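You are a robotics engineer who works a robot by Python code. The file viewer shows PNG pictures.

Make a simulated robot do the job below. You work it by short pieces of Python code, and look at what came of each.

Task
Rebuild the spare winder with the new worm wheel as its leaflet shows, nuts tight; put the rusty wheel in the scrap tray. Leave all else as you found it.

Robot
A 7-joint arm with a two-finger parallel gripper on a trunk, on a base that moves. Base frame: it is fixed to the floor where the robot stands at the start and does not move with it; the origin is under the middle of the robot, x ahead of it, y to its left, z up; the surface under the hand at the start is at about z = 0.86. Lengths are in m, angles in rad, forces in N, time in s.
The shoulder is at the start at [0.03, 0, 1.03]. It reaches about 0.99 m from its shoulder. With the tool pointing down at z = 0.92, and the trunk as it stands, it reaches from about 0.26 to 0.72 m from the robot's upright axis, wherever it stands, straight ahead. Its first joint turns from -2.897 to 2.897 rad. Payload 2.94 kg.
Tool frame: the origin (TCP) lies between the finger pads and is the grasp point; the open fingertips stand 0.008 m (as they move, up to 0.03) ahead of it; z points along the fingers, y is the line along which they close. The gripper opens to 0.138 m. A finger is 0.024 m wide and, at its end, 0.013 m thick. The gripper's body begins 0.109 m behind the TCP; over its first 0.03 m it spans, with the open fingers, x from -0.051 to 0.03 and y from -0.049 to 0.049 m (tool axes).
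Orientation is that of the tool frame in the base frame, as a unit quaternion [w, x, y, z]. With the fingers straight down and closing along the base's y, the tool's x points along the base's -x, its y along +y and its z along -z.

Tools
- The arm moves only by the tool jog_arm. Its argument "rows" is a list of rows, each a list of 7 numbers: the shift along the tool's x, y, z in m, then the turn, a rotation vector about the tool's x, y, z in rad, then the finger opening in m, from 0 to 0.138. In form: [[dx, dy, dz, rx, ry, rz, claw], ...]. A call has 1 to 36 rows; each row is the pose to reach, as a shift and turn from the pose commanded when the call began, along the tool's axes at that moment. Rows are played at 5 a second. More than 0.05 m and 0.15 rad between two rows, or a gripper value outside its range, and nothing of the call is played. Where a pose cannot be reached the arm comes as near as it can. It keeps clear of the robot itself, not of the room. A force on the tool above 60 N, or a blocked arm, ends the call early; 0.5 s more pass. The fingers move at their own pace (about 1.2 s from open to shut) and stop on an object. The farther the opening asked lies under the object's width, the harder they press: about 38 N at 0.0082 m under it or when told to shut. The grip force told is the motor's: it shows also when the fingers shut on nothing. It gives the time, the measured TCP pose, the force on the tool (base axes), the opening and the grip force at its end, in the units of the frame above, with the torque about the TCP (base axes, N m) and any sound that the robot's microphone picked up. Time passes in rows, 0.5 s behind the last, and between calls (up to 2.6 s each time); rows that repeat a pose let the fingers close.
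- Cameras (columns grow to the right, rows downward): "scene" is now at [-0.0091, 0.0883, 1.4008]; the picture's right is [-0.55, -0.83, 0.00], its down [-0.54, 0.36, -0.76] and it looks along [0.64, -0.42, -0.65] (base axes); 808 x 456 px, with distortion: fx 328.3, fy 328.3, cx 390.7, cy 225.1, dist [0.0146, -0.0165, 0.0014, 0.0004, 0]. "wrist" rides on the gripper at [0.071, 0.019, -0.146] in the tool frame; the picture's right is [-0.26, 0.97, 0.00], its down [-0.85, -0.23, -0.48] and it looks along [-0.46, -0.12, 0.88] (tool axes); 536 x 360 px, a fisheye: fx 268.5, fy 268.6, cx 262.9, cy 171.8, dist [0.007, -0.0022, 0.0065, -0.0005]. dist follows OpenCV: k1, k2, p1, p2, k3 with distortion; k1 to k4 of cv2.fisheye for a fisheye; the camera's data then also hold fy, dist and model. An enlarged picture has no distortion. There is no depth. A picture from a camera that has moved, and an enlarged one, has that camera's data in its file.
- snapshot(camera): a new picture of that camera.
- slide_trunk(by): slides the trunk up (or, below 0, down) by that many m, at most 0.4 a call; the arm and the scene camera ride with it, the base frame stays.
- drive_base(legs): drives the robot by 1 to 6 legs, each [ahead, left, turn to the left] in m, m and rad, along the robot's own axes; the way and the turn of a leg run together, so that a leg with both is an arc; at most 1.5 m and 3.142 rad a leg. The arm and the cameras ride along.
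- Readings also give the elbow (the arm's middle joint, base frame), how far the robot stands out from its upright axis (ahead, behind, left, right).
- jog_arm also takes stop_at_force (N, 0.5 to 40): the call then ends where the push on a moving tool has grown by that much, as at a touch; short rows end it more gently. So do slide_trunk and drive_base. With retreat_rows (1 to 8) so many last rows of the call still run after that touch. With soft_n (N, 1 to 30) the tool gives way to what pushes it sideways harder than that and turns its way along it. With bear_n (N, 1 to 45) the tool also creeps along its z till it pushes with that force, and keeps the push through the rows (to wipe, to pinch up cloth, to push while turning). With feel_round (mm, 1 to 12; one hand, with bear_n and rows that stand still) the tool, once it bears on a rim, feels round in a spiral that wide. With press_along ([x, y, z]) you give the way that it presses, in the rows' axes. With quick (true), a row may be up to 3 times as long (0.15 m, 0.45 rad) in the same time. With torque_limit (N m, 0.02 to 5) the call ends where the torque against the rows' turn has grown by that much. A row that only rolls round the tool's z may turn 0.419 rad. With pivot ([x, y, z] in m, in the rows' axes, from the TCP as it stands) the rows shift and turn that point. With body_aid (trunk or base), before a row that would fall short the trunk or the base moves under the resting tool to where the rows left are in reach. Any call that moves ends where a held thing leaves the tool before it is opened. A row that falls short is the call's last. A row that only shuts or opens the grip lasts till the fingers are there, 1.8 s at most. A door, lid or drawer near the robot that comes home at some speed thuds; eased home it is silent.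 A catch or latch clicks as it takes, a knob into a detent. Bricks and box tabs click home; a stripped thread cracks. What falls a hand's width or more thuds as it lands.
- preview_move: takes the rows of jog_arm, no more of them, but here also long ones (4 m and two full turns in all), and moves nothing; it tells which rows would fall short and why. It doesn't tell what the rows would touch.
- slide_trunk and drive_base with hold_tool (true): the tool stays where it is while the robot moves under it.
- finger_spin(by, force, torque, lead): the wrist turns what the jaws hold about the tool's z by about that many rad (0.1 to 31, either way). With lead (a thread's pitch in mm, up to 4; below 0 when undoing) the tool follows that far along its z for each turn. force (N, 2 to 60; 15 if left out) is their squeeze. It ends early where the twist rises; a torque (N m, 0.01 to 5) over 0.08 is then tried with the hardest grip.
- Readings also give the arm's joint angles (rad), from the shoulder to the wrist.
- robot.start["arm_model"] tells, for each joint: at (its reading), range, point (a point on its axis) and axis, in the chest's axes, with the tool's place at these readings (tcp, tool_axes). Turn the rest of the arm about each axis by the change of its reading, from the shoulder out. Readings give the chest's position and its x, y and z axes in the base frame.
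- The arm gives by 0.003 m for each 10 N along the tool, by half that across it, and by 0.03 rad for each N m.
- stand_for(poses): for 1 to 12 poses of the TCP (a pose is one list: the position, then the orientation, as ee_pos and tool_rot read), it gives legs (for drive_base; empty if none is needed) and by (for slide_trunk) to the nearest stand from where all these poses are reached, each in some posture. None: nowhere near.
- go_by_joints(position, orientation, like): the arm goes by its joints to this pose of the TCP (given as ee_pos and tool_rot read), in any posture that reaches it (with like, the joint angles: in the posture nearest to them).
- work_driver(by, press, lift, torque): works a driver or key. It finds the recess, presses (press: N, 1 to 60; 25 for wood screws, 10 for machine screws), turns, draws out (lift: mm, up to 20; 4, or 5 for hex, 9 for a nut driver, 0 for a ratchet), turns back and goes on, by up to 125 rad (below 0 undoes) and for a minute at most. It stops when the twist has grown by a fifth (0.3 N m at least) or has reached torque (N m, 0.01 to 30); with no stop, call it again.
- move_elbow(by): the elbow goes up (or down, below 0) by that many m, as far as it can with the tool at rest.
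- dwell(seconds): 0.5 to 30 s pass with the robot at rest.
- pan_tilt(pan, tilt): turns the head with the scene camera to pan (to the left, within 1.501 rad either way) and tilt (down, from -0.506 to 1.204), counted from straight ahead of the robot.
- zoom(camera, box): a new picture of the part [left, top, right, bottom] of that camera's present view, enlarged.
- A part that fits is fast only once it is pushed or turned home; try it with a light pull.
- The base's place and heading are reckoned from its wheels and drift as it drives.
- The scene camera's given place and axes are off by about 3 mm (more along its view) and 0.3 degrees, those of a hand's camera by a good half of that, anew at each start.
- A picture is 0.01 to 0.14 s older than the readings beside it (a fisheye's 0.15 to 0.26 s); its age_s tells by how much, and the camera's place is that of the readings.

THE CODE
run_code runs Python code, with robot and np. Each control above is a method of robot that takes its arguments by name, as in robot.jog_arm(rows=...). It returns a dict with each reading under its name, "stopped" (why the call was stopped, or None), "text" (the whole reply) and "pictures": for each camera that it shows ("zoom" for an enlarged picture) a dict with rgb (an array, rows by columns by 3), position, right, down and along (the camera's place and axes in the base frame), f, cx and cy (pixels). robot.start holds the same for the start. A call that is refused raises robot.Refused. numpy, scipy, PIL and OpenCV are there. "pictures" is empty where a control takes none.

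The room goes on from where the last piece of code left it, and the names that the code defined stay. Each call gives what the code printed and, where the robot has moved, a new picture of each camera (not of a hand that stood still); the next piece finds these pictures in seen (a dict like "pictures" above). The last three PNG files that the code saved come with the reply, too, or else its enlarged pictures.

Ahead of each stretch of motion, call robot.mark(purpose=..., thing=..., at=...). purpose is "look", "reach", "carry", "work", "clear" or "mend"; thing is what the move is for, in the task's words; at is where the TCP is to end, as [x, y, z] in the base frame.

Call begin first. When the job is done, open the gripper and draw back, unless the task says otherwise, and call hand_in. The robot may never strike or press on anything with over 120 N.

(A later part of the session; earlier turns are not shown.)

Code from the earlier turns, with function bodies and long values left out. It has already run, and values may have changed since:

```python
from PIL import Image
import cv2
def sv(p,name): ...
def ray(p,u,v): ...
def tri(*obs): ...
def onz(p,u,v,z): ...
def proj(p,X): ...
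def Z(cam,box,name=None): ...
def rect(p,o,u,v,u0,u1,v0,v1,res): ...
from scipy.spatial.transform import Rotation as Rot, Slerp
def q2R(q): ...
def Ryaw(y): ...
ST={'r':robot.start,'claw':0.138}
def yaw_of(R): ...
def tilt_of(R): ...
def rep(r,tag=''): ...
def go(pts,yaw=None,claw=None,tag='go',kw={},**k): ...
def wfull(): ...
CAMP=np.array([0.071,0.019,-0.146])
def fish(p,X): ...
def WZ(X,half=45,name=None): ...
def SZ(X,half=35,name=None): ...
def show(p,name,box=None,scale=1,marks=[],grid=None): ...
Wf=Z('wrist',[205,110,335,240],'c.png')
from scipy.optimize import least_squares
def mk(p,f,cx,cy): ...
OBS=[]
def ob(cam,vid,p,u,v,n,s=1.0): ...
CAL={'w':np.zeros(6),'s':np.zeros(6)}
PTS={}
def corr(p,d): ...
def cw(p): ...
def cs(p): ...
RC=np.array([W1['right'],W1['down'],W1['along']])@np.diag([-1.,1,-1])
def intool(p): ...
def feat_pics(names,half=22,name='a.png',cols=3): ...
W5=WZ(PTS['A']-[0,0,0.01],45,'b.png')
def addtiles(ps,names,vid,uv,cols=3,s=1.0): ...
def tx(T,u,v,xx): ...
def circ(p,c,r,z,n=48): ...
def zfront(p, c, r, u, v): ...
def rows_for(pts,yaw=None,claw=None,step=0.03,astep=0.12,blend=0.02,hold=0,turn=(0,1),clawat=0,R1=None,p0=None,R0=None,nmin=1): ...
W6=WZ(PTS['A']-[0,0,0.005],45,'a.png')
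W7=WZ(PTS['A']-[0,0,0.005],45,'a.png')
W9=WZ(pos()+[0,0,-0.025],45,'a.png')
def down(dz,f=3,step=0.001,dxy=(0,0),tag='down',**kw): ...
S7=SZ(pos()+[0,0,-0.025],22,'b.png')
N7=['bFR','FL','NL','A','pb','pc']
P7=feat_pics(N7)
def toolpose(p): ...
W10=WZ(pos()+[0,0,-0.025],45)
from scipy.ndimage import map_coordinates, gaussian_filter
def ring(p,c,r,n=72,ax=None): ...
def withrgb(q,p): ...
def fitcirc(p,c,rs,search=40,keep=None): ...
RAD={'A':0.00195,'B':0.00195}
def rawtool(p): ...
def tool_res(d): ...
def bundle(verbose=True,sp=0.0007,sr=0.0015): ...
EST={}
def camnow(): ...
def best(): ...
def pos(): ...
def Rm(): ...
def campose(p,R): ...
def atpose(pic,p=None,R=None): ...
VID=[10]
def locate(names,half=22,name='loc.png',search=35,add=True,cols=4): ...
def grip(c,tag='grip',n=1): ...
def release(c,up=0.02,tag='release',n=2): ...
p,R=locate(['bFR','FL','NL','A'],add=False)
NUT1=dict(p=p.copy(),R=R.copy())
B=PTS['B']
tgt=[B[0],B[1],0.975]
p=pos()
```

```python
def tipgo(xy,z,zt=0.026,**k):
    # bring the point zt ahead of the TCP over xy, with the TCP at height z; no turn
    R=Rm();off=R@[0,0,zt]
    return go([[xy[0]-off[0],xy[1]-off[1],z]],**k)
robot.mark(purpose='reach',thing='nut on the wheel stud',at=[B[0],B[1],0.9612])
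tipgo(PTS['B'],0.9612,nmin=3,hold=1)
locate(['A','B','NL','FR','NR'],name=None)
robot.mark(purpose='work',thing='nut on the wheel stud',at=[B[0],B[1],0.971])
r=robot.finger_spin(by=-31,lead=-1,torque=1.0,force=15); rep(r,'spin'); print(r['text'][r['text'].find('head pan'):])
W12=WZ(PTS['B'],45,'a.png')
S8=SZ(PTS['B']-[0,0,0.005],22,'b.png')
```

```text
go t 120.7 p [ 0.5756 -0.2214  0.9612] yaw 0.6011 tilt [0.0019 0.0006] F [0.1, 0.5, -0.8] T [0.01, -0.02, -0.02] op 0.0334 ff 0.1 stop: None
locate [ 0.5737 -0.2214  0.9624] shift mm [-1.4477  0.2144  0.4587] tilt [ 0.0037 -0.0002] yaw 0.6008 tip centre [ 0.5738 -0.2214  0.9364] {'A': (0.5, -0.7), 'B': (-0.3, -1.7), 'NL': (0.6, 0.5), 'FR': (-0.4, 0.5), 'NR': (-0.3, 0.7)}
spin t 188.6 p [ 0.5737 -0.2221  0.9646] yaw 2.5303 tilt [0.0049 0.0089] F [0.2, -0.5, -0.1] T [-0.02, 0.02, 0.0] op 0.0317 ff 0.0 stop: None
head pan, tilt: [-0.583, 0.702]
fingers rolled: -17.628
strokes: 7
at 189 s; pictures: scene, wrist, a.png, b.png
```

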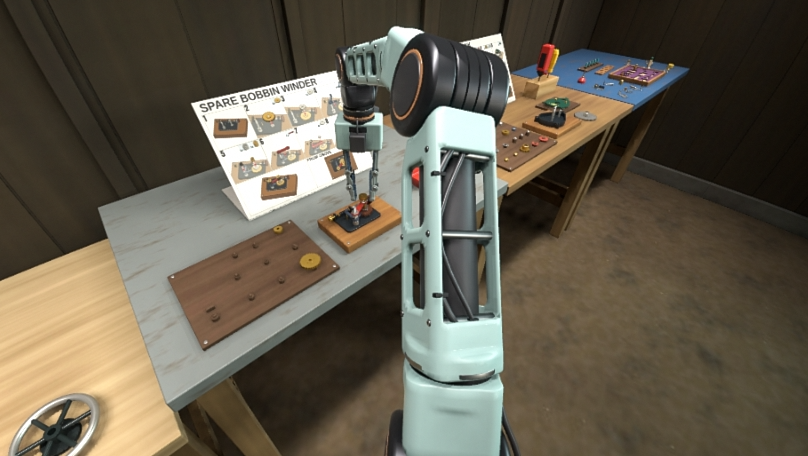

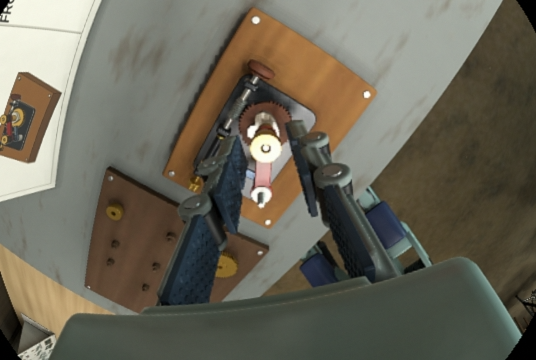

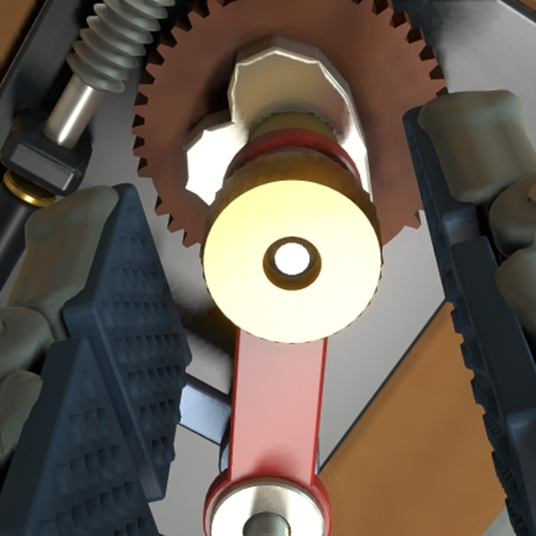

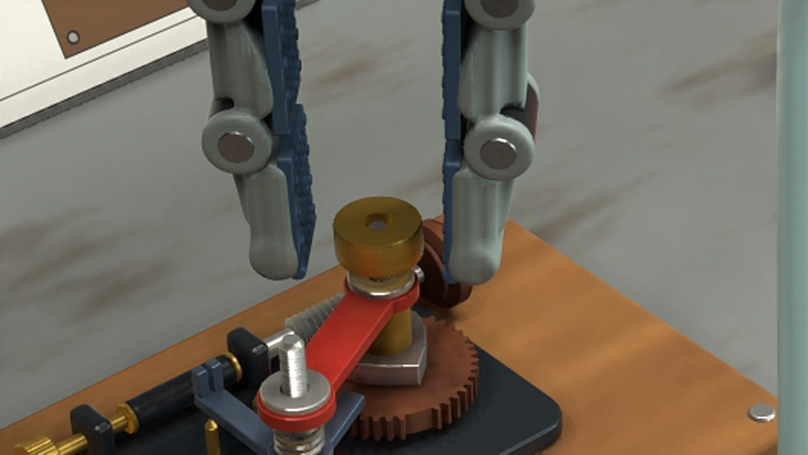

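```python
p,R=locate(['A','B','NL','FL','FR','NR'])
def sfix(S,names):
    # scene picture with its residual shift taken out by fixed features
    q=cs(S);d=[]
    for n in names:
        m,sc,_=fitcirc(q,PTS[n],[(RAD[n],0)],6);d.append(m-proj(q,PTS[n]));print(n,d[-1],round(sc,2))
    d=np.mean(d,0);q['cx']+=d[0];q['cy']+=d[1];return q
q=sfix(S8,['A','NR'])
mk_=[proj(q,p+R@[x,y,z]) for x in (-0.012,0.012) for y in (-0.0163,0.0163) for z in (0.0255,)]
print(mk_)
show(q,'a.png',[240,180,520,320],4,mk_);
robot.mark(purpose='work',thing='nut on the wheel stud',at=[B[0],B[1],0.971])
r=robot.finger_spin(by=-31,lead=-1,torque=1.0,force=15); rep(r,'spin'); print(r['text'][r['text'].find('head pan'):])
S9=SZ(PTS['B']-[0,0,0.005],22,'b.png')
```

```text
locate [ 0.5734 -0.2227  0.9637] shift mm [ 0.1813 -0.0283 -0.9696] tilt [0.0064 0.0114] yaw 2.5305 tip centre [ 0.5735 -0.2224  0.9377] {'A': (0.1, -0.1), 'B': (0.9, -0.1), 'NL': (-0.2, 0.2), 'FL': (0.6, 0.3), 'FR': (-0.3, -0.8), 'NR': (-1.0, 0.4)}
A [-0.3 -1.7] 0.32
NR [-0.7  -1.85] 0.43
[array([304.4565, 276.492 ]), array([443.8046, 280.3181]), array([315.0853, 217.5534]), array([451.2879, 221.2724])]
spin t 227.3 p [ 0.5751 -0.2212  0.9712] yaw 2.5367 tilt [-0.0089  0.0049] F [-0.5, 0.6, 0.9] T [0.0, -0.01, -0.02] op 0.0205 ff 38.3 stop: it has come off its thread and is still held
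head pan, tilt: [-0.583, 0.702]
fingers rolled: -9.425
strokes: 4
stopped: it has come off its thread and is still held
at 227 s; pictures: scene, wrist, loc.png, a.png, b.png
```

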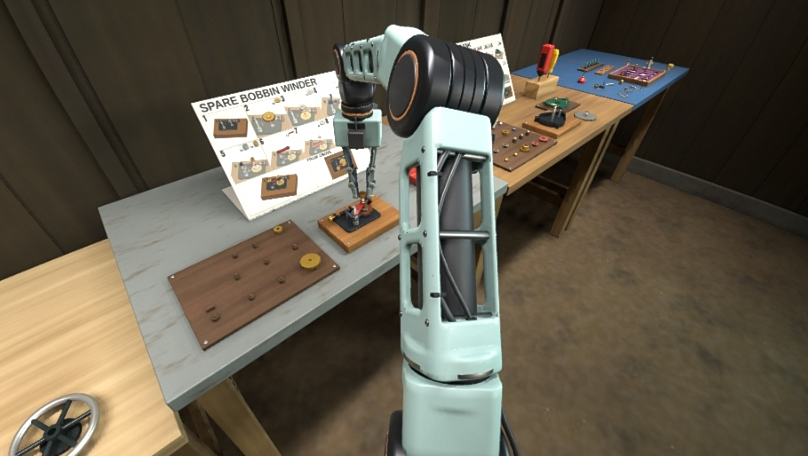

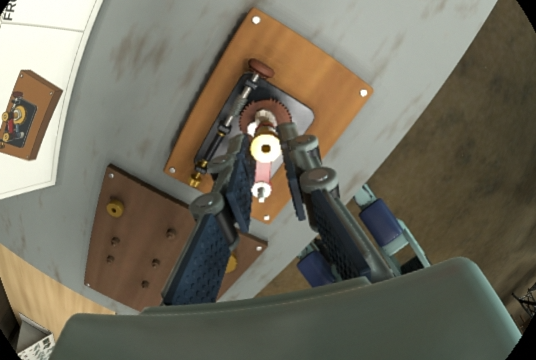

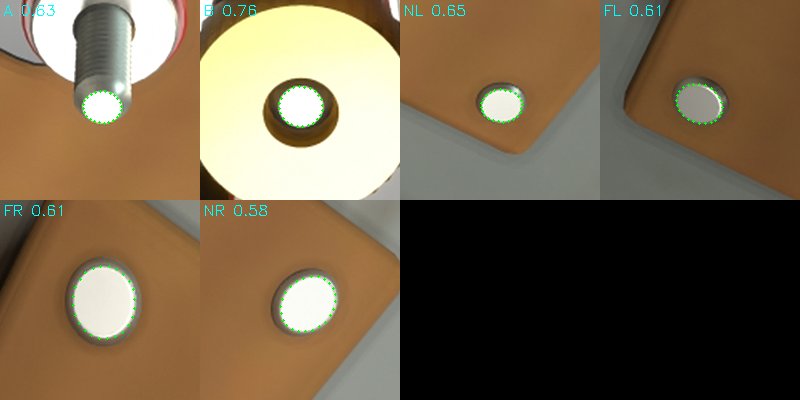

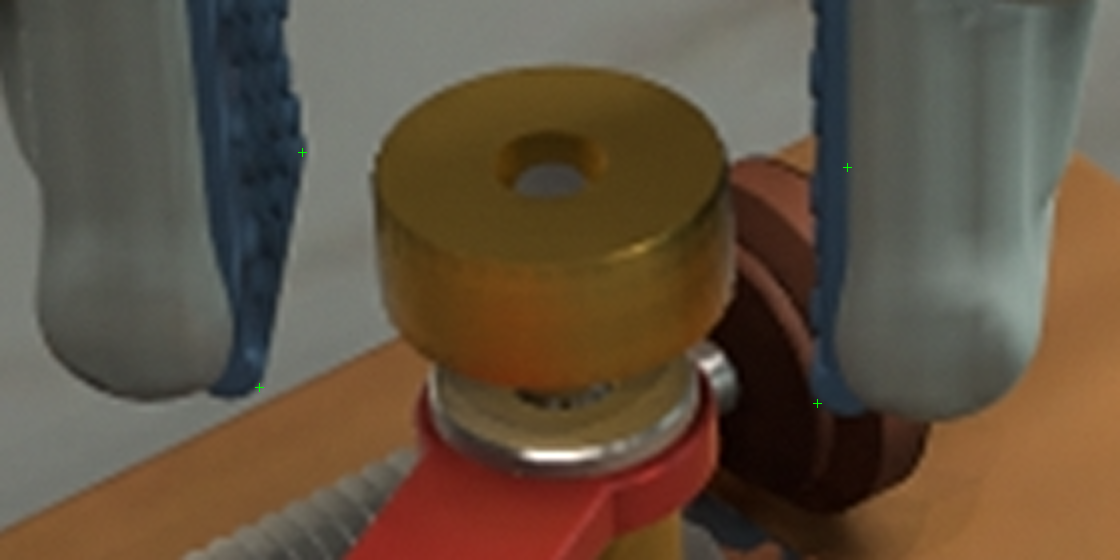

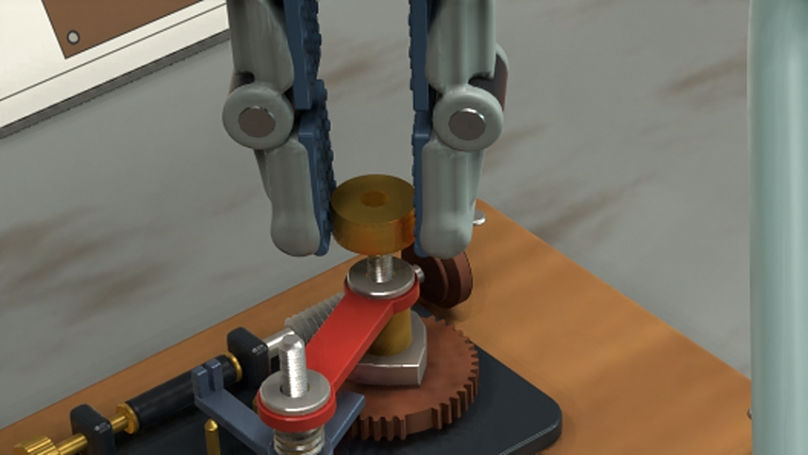

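```python
p,R=locate(['A','NL','FL','FR','NR'],name=None)
ST['claw']=0.0
robot.mark(purpose='carry',thing='nut from the wheel stud',at=[0.606,-0.030,0.903])
go([p+[0,0,0.04],[0.606,-0.030,1.0],[0.606,-0.030,0.907]],yaw=2.9,turn=(0.15,0.85),hold=1)
down(0.008,f=3)
p,R=locate(['bFR','FL','NL','A','B','bNR'])
NUT2=dict(p=p.copy(),R=R.copy())
S10=SZ(pos()+[0,0,-0.025],22,'b.png')
```

```text
locate [ 0.5739 -0.2221  0.9702] shift mm [-0.8359 -0.3702 -0.7451] tilt [-0.0077  0.0052] yaw 2.5363 tip centre [ 0.5737 -0.222   0.9442] {'A': (0.9, -0.3), 'NL': (-0.2, 0.1), 'FL': (0.5, 0.6), 'FR': (0.3, -1.0), 'NR': (-1.2, 0.5)}
go t 230.4 p [ 0.6073 -0.0314  0.9066] yaw 2.8949 tilt [0.0022 0.0017] F [0.2, 0.8, -0.4] T [0.0, 0.0, -0.03] op 0.0205 ff 38.3 stop: None
down t 232.5 p [ 0.6081 -0.031   0.9028] yaw 2.8991 tilt [ 0. -0.] F [-0.1, -0.4, 0.5] T [-0.01, 0.0, -0.03] op 0.0205 ff 38.1 stop: stopped in row 8: the force on the tool changed by as much as was asked; the commanded pose now lies on the row's line, as far along as the tool got
B out
locate [ 0.6065 -0.0308  0.9023] shift mm [-0.2925  0.1776 -0.5083] tilt [-0.0012  0.0011] yaw 2.8974 tip centre [ 0.6065 -0.0308  0.8763] {'bFR': (-0.1, -0.7), 'FL': (0.3, -0.3), 'NL': (-2.2, -0.6), 'A': (-0.3, 0.4), 'bNR': (3.5, 1.1)}
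at 233 s; pictures: scene, wrist, loc.png, b.png
```

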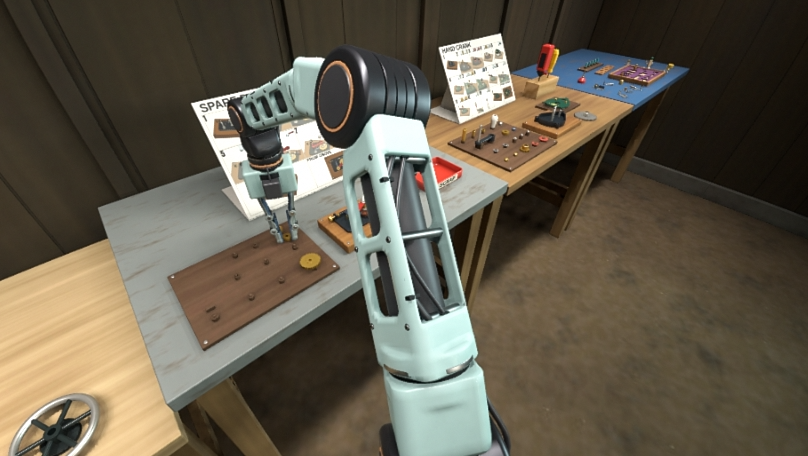

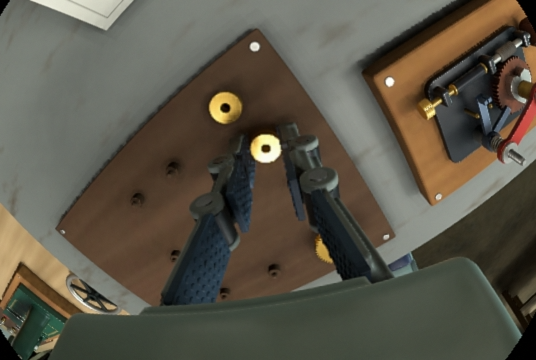

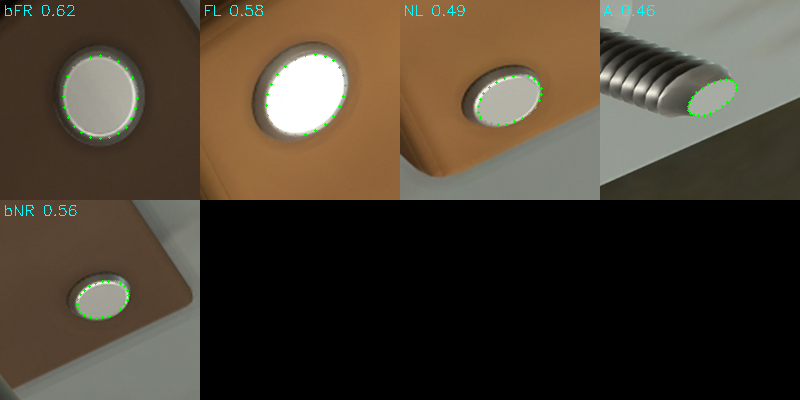

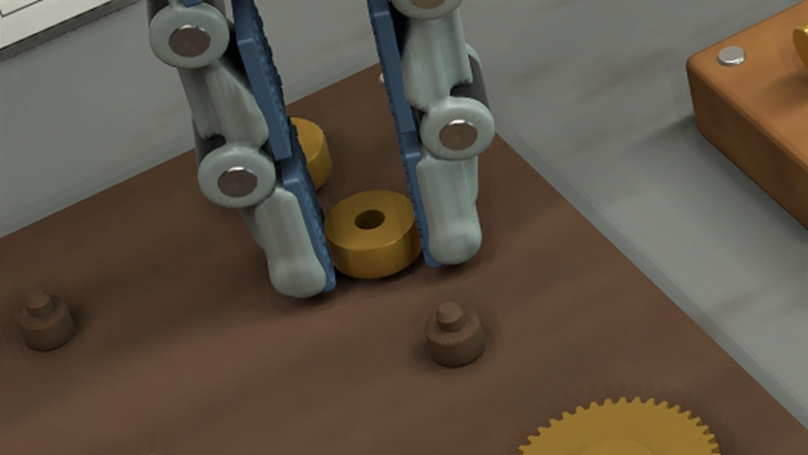

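```python
bundle(verbose=False)
print({k:PTS[k] for k in 'AB'})
p,R=locate(['bFR','FL','NL','A','pb','pd'],add=False)
Wk=atpose(WZ(PTS['A']-[0,0,0.018],28))
A=PTS['A']
ms=[ring(Wk,[A[0],A[1],z],r) for r,z in [(0.008,0.9314),(0.0088,0.9295),(0.0088,0.9255),(0.0075,0.9138),(0.00195,A[2])]]
Image.fromarray(np.hstack([show(Wk,None,None,1.5),show(Wk,None,None,1.5,ms)])).save('a.png')
q=sfix(S9,['A'])
B=PTS['B']
ms=[ring(q,[c[0],c[1],z],r,36) for c in (A,B) for r,z in [(0.008,0.9314),(0.0088,0.9295)]]
show(q,'b.png',[230,230,470,455],5,ms);
```

```text
cost 88.86766268002467 n 114
w [-1.841   1.7925  0.6169 -0.9505 -0.6095 -0.8327] [0.183  0.3226 0.7754 0.7875 0.8828 1.3409] [ 0.3811 -0.6892  0.539 ]
s [ 2.7354 -3.9331 -2.1726  0.5174  4.2943 -1.2496]
big w 0 pa [2.8583 1.2086]
{'A': array([ 0.546 , -0.1842,  0.9452]), 'B': array([ 0.5738, -0.2226,  0.9453])}
locate [ 0.606  -0.0309  0.9029] shift mm [-0.7785  0.0703  0.0029] tilt [0.0016 0.0024] yaw 2.8992 tip centre [ 0.6061 -0.0308  0.8769] {'bFR': (0.8, -3.3), 'FL': (-0.3, -2.0), 'NL': (-1.7, 0.4), 'A': (0.0, 0.6), 'pd': (1.3, 13.1)}
A [ 0.  -1.7] 0.32
at 233 s; pictures: loc.png, a.png, b.png
```

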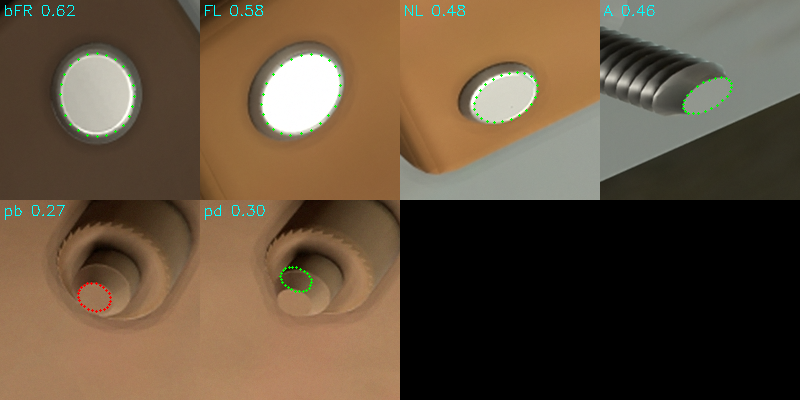

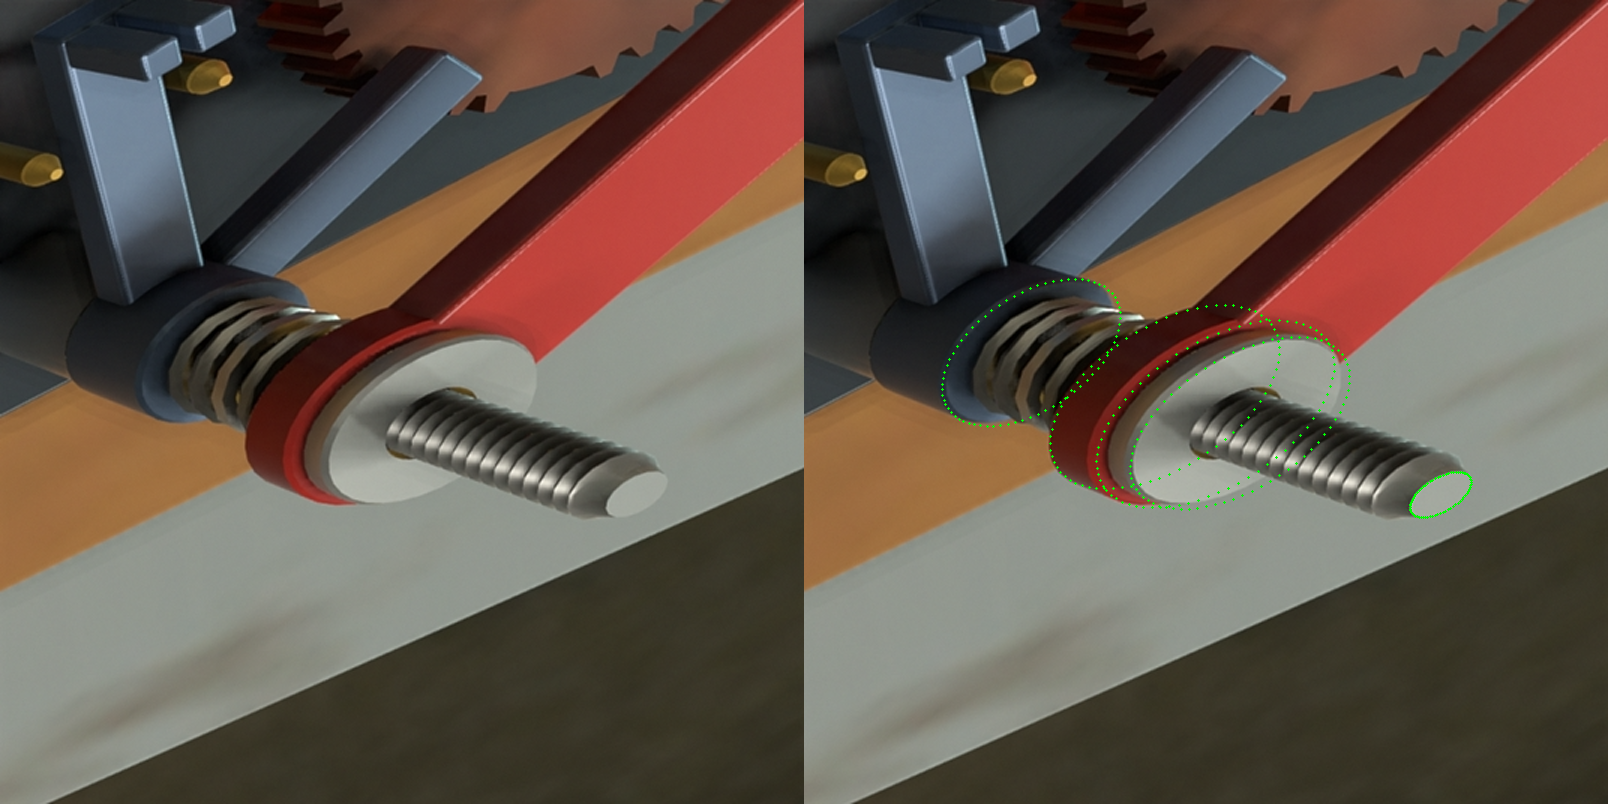

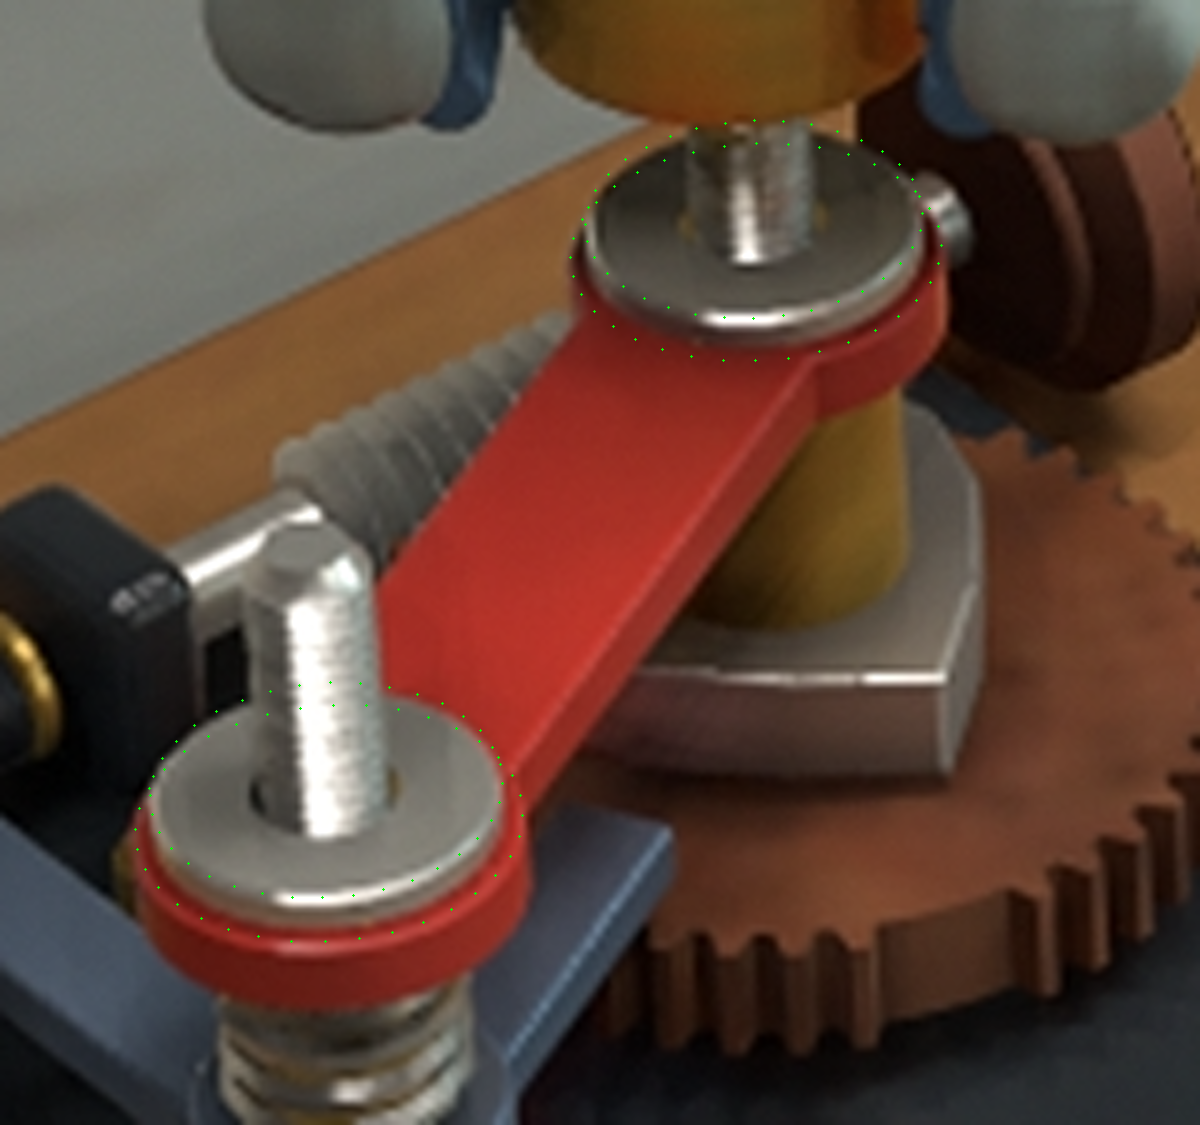

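```python
p,R=locate(['bFR','FL','NL','A','bNR','bFL'],add=False,name=None)
def enh(pic,g=2.4):
    q=dict(pic);im=pic['rgb'].astype('f4');m=np.median(im);q['rgb']=np.clip((im-m)*g*1.5+130,0,255).astype('u1');return q
ims=[];PK={}
for n in ('pb','pd','pc','pf'):
    w=atpose(WZ(PTS[n],15));PK[n]=w;X=PTS[n]
    ms=[ring(w,X+[0,0,dz],r,36) for r,dz in [(0.0015,0),(0.0026,-0.0012),(0.005,-0.005),(0.005,-0.013)]]
    ims.append(show(enh(w),None,None,1,ms));print(n,proj(w,X))
Image.fromarray(np.vstack([np.hstack(ims[:2]),np.hstack(ims[2:])])).save('a.png')
q=sfix(S10,['FL']);X=PTS['pa']
ms=[ring(q,X+[0,0,dz],r,36) for r,dz in [(0.0015,0),(0.0026,-0.0012),(0.005,-0.005),(0.005,-0.013)]]
show(enh(q,1.5),'b.png',[405,285,505,385],8,ms);
```

```text
locate [ 0.6062 -0.0309  0.9024] shift mm [-0.6094  0.1076 -0.432 ] tilt [-0.0005 -0.0007] yaw 2.8988 tip centre [ 0.6062 -0.0309  0.8764] {'bFR': (0.4, -1.8), 'FL': (0.5, -0.9), 'NL': (-1.8, 0.0), 'A': (0.2, 0.4), 'bNR': (-0.6, 0.9), 'bFL': (0.8, 0.7)}
pb [292.7795 253.6456]
pd [292.9171 252.8644]
pc [291.0852 255.2787]
pf [286.0702 256.4724]
FL [-1.15 -1.3 ] 0.43
at 233 s; pictures: a.png, b.png
```

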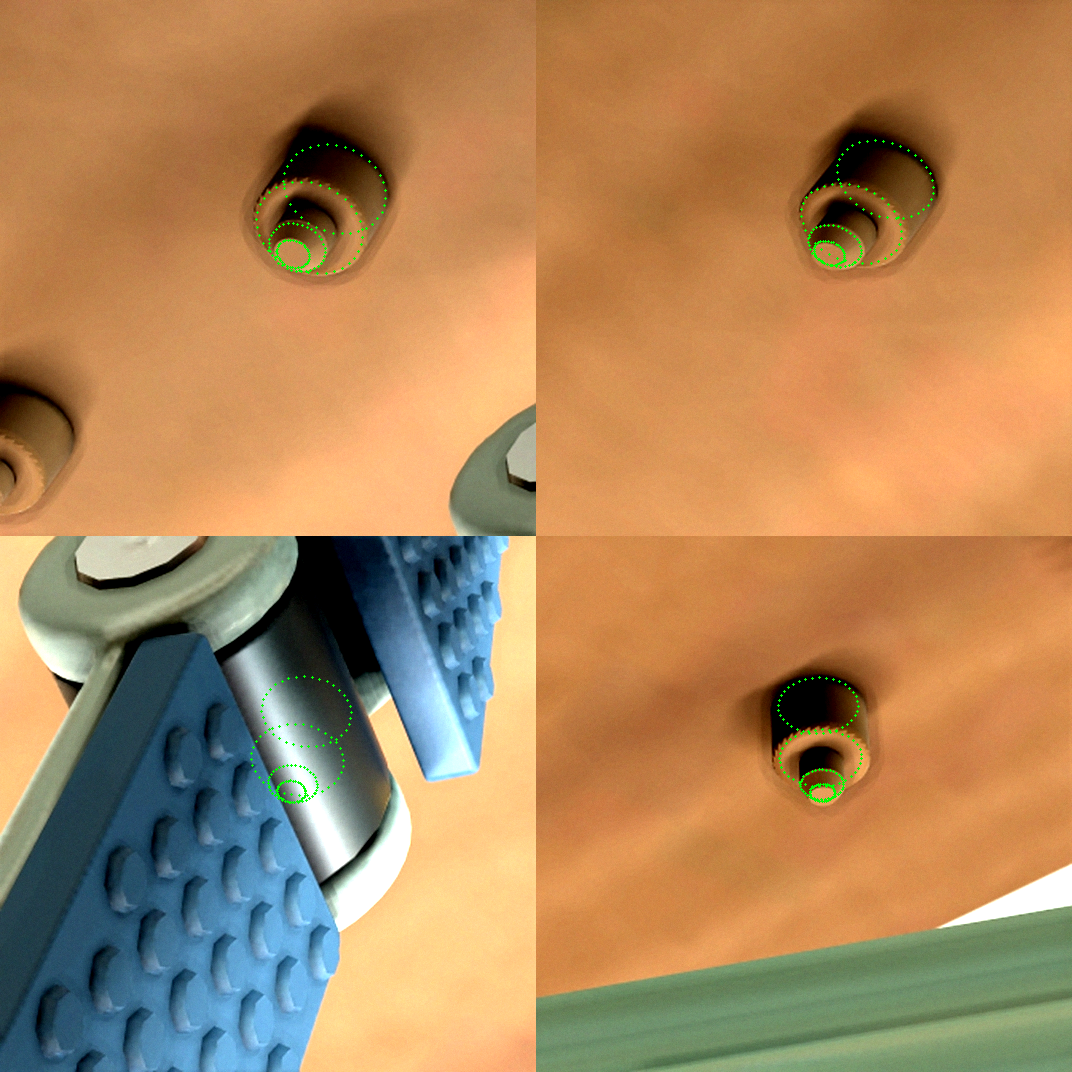

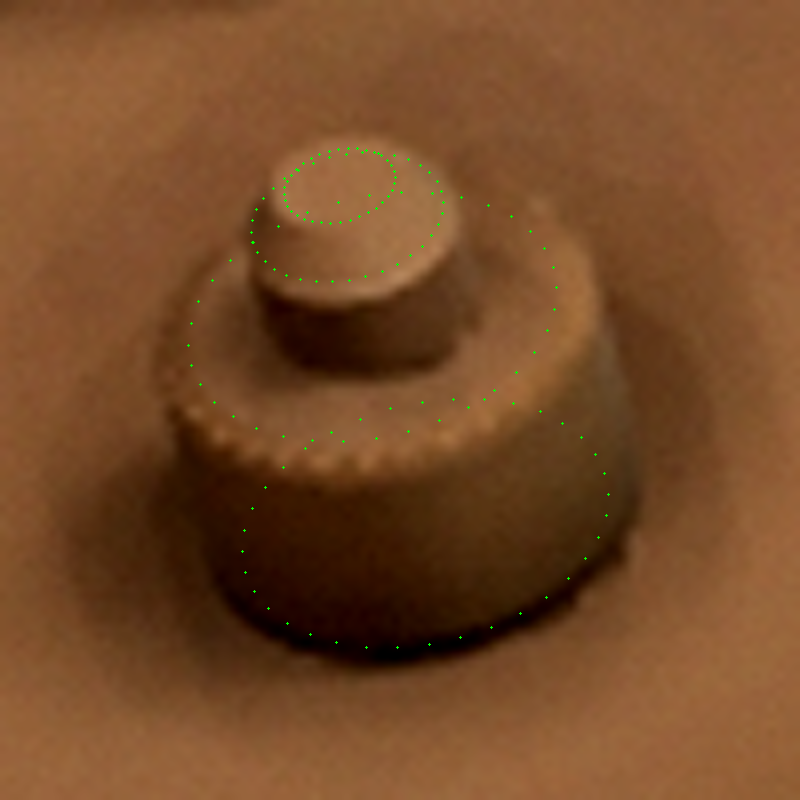

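```python
for nm,w,uv in [('0.040',Wf,[(120,116),(350,57)]),('0.036',W5,[(113,243),(424,161)]),('0.0324',W6,[(129,211),(402,140)]),('0.0315',W7,[(133,206),(399,133)]),('0.0203',W9,[(178,179),(345,134)]),('0.0203',W10,[(169,205),(336,160)])]:
    T=intool(w);print(nm,[tx(T,u,v,0.012) for u,v in uv])
q=sfix(S10,['FL']);p,R=best()
mk_=[proj(q,p+R@[x,y,z]) for x in (-0.012,) for y in (-0.0105,0.0105) for z in (0.026,0.028)]
show(q,'a.png',[260,180,500,320],5,mk_);print(mk_)
```

```text
0.040 [array([ 0.012 , -0.0197,  0.0233]), array([0.012 , 0.0202, 0.0231])]
0.036 [array([ 0.012 , -0.0187,  0.0243]), array([0.012 , 0.0187, 0.0249])]
0.0324 [array([ 0.012 , -0.0162,  0.0236]), array([0.012 , 0.0164, 0.0237])]
0.0315 [array([ 0.012 , -0.0157,  0.0233]), array([0.012 , 0.016 , 0.0247])]
0.0203 [array([ 0.012 , -0.0097,  0.023 ]), array([0.012 , 0.0101, 0.0237])]
0.0203 [array([ 0.012 , -0.0098,  0.023 ]), array([0.012 , 0.0101, 0.0236])]
FL [-1.15 -1.3 ] 0.43
[array([336.074 , 291.6541]), array([337.8977, 298.0748]), array([430.357 , 270.6448]), array([432.0118, 277.0554])]
at 233 s; pictures: a.png
```

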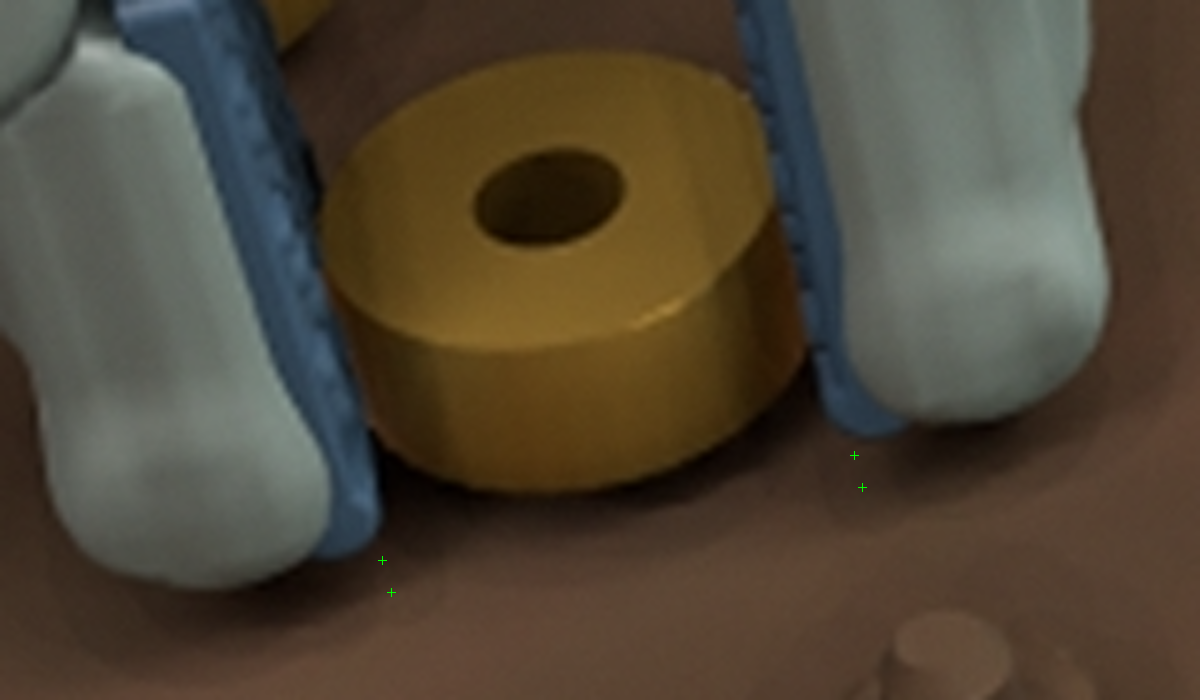

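```python
ZT=0.0257
p=pos();NUT2=dict(p=p.copy(),R=Rm())
robot.mark(purpose='clear',thing='nut from the wheel stud',at=list(p+[0,0,0.025]))
release(0.032,0.025)
B=PTS['B'];A=PTS['A']
robot.mark(purpose='reach',thing='washer on the wheel stud',at=[B[0],B[1],0.9556])
p=pos()
go([[p[0],p[1],1.0],[B[0],B[1],1.0],[B[0],B[1],0.962]],yaw=1.25,claw=0.023,clawat=0.2,turn=(0.05,0.8),hold=2,astep=0.14)
locate(['A','B','NL','FL','FR','NR'],add=False)
W13=WZ(PTS['B']-[0,0,0.013],40,'a.png')
S11=SZ(PTS['B']-[0,0,0.012],20,'b.png')
```

```text
release t 234.0 p [ 0.6069 -0.0313  0.9285] yaw 2.8991 tilt [ 0. -0.] F [0.3, 0.0, 0.0] T [-0.01, -0.03, 0.0] op 0.032 ff 0.1 stop: None
go t 238.6 p [ 0.5753 -0.2214  0.9613] yaw 1.2526 tilt [ 0.0012 -0.0016] F [-0.5, 0.0, 1.2] T [0.01, 0.01, -0.02] op 0.0227 ff 0.0 stop: None
locate [ 0.5746 -0.2221  0.9609] shift mm [-0.4736 -0.8555 -0.5082] tilt [ 0.0015 -0.0013] yaw 1.2528 tip centre [ 0.5746 -0.2221  0.9349] {'NL': (-0.0, -0.2), 'FL': (-0.1, 0.2), 'FR': (0.3, -0.3), 'NR': (-0.2, -0.0)}
at 239 s; pictures: scene, wrist, loc.png, a.png, b.png
```

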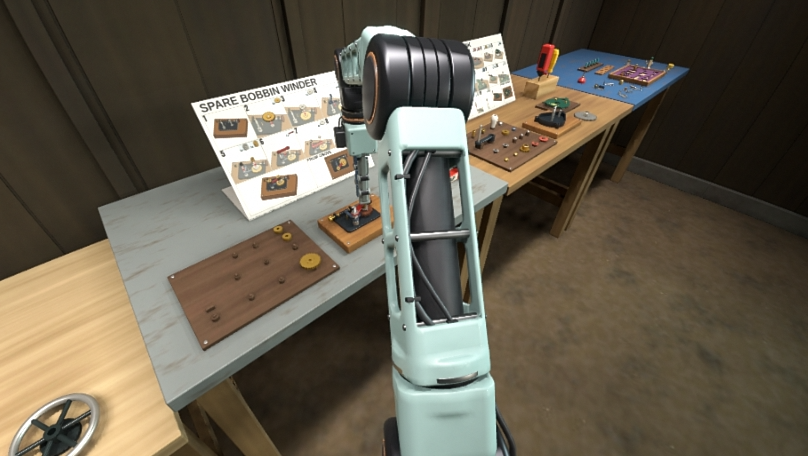

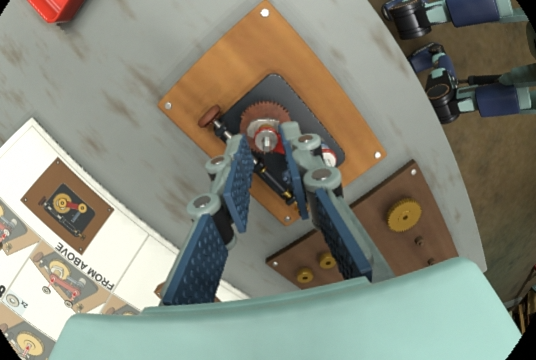

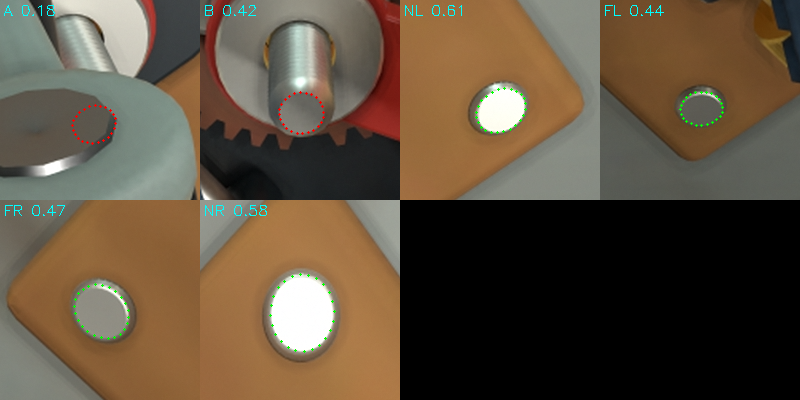

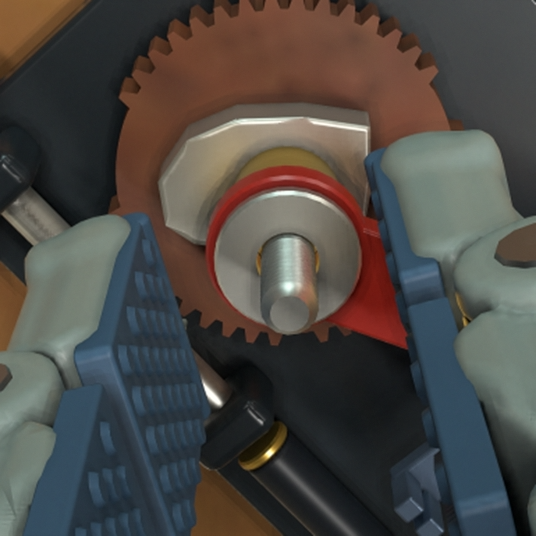

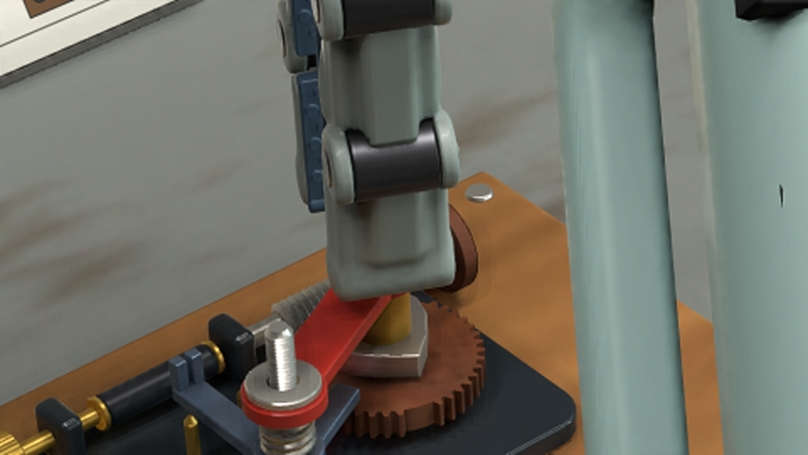

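```python
def tip(zt=ZT):
    p,R=best();return p+R@[0,0,zt]
d=PTS['B'][:2]-tip()[:2]
down(0.009,f=2.5,step=0.0007,dxy=d)
WN=['A','B','NL','FL','FR','NR']
def locate(names,half=22,name=None,search=30,add=False,cols=4,thr=0.38):
    EST['t']=None;p0,R0=best();obs=[];ims=[]
    for n in names:
        X=PTS[n];pic=WZ(X,half);q=atpose(pic,p0,R0)
        m0=proj(q,X)
        if not(20<m0[0]<516 and 20<m0[1]<516): continue
        m,sc,E=fitcirc(q,X,[(RAD[n],0)],search)
        ok=sc>thr
        im=pic['rgb'].copy()
        for e in E[::3]: cv2.circle(im,(int(round(e[0])),int(round(e[1]))),1,(0,255,0) if ok else (255,0,0),-1)
        x0=int(np.clip(m0[0]-100,0,336));y0=int(np.clip(m0[1]-100,0,336));im=im[y0:y0+200,x0:x0+200].copy()
        cv2.putText(im,'%s %.2f'%(n,sc),(3,15),0,0.5,(0,255,255),1);ims.append(im)
        if ok: obs.append((n,pic,m))
    def pose(x): return p0+x[:3],Rot.from_rotvec(x[3:]).as_matrix()@R0
    def res(x):
        p,R=pose(x);out=[x[:3]/0.0006,x[3:]/0.0015]
        for n,pic,m in obs:
            q=atpose(pic,p,R);dist=np.linalg.norm(PTS[n]-q['position'])
            out.append((proj(q,PTS[n])-m)/(pic['f']*0.00012/dist))
        return np.concatenate(out)
    while True:
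        s=least_squares(res,np.zeros(6),x_scale=0.001,loss='soft_l1',f_scale=2.0)
        rr=res(s.x)[6:].reshape(-1,2)
        if len(obs) and np.abs(rr).max()>4.5:
            i=int(np.abs(rr).max(1).argmax());print('drop',obs[i][0]);obs.pop(i)
        else: break
    p,R=pose(s.x);EST.update(t=ST['r']['time_s'],p=p,R=R,loc=True)
    print('locate',p,'shift mm',np.round(s.x[:3]*1000,1),'tilt',tilt_of(R),'yaw %.4f'%yaw_of(R),'tip',p+R@[0,0,ZT],{o[0]:tuple(float(v) for v in np.round(e,1)) for o,e in zip(obs,rr)})
    if add:
        VID[0]+=1
        for (n,pic,m),e in zip(obs,rr): ob('w',VID[0],pic,m[0],m[1],n,1.0)
    while len(ims)%cols: ims.append(np.zeros((200,200,3),'u1'))
    if ims and name: Image.fromarray(np.vstack([np.hstack(ims[i:i+cols]) for i in range(0,len(ims),cols)])).save(name)
    return p,R
locate(WN)
W13=WZ(PTS['B']-[0,0,0.013],30,'a.png')
S11=SZ(PTS['B']-[0,0,0.012],20,'b.png')
```

```text
down t 241.6 p [ 0.5715 -0.2233  0.9546] yaw 1.2526 tilt [-0.0004 -0.0028] F [-0.1, 0.2, 0.0] T [0.04, 0.04, 0.0] op 0.0227 ff 0.0 stop: stopped in row 13: the force on the tool changed by as much as was asked; the commanded pose now lies on the row's line, as far along as the tool got
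locate [ 0.5721 -0.2221  0.955 ] shift mm [ 0.4  1.  -0.2] tilt [ 0.0017 -0.0009] yaw 1.2521 tip [ 0.5721 -0.2221  0.9293] {'B': (0.6, 0.3), 'NL': (-0.0, -0.1), 'FL': (0.3, 0.7), 'FR': (0.2, -2.1), 'NR': (-0.9, 0.9)}
at 242 s; pictures: scene, wrist, a.png, b.png
```

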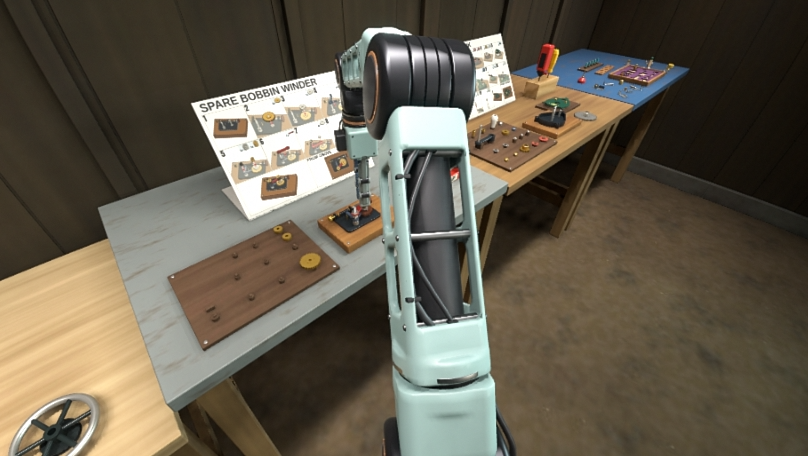

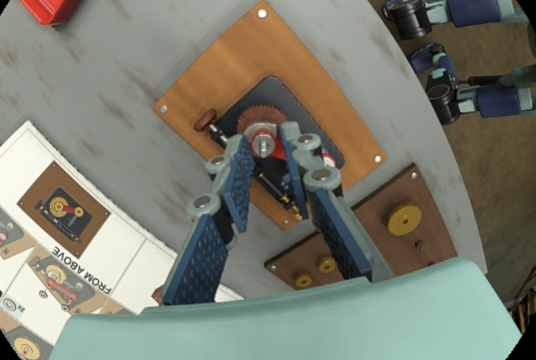

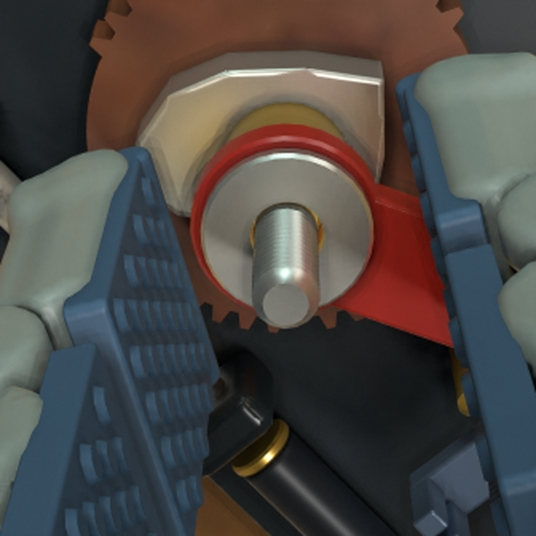

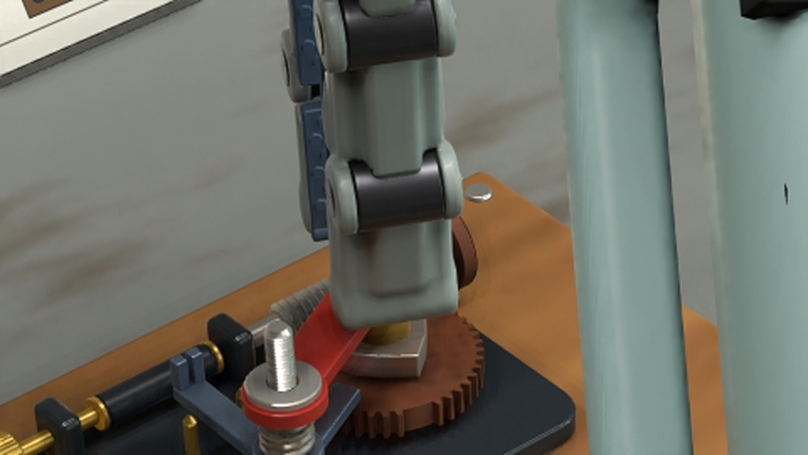

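```python
def nudge(d,claw=None,n=2,hold=1,tag='nudge',**kw):
    R0=Rm();c=ST['claw'] if claw is None else claw
    rows=[[float(x) for x in R0.T@np.array(d)*k/n]+[0,0,0,c] for k in range(1,n+1)];rows+=[rows[-1]]*hold
    r=robot.jog_arm(rows=rows,**kw);ST['claw']=c;return rep(r,tag)
q0=ST['r']['joint angles'];t0=tip()
d=PTS['B'][:2]-tip()[:2]
robot.mark(purpose='reach',thing='washer on the wheel stud',at=[B[0],B[1],0.9555])
nudge([d[0],d[1],0.0005])
locate(WN);print('asked',d*1000,0.5,'got',(tip()-t0)*1000,'dq',np.array(ST['r']['joint angles'])-q0)
W13=WZ(PTS['B']-[0,0,0.013],30,'a.png')
```

```text
nudge t 242.3 p [ 0.5753 -0.2211  0.9545] yaw 1.2526 tilt [-0.0004 -0.0028] F [0.4, 0.0, 0.1] T [-0.03, 0.01, 0.0] op 0.0227 ff 0.0 stop: None
locate [ 0.5739 -0.2221  0.9552] shift mm [-0.5 -0.7  0.2] tilt [ 0.0012 -0.002 ] yaw 1.2529 tip [ 0.5739 -0.2222  0.9295] {'B': (0.7, -0.9), 'NL': (-0.4, -0.1), 'FL': (0.3, 1.1), 'FR': (-0.1, -0.3), 'NR': (-0.4, 0.1)}
asked [ 1.6852 -0.5013] 0.5 got [ 1.8087 -0.1262  0.132 ] dq [-0.002  0.007  0.    -0.012  0.     0.005  0.   ]
at 242 s; pictures: scene, wrist, a.png
```

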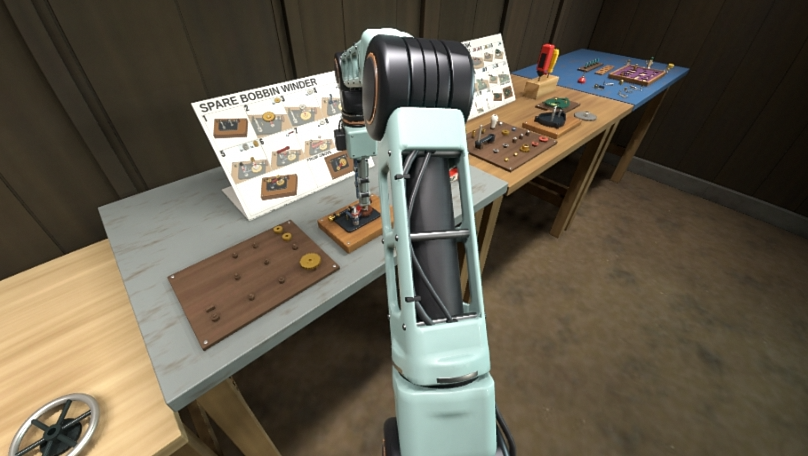

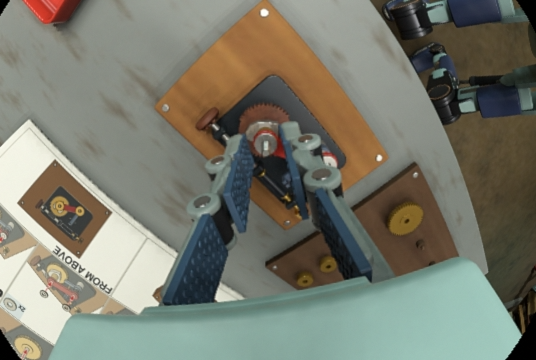

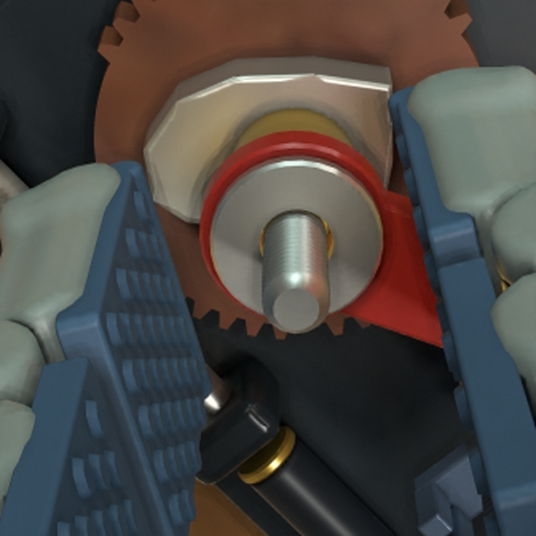

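```python
grip(0.0105,n=2)
locate(WN)
W13=WZ(PTS['B']-[0,0,0.013],30,'a.png')
```

```text
grip t 243.1 p [ 0.5744 -0.2224  0.9563] yaw 1.2526 tilt [ 0.0012 -0.0016] F [-0.1, -1.1, 1.7] T [0.0, 0.04, -0.01] op 0.0108 ff 0.4 stop: None
locate [ 0.5743 -0.2223  0.9558] shift mm [ 0.1  0.  -0.5] tilt [ 0.0015 -0.0017] yaw 1.2530 tip [ 0.5743 -0.2224  0.9301] {'A': (0.7, -0.4), 'NL': (-0.3, 0.1), 'FR': (-0.1, 0.0), 'NR': (-0.2, 0.2)}
at 243 s; pictures: scene, wrist, a.png
```

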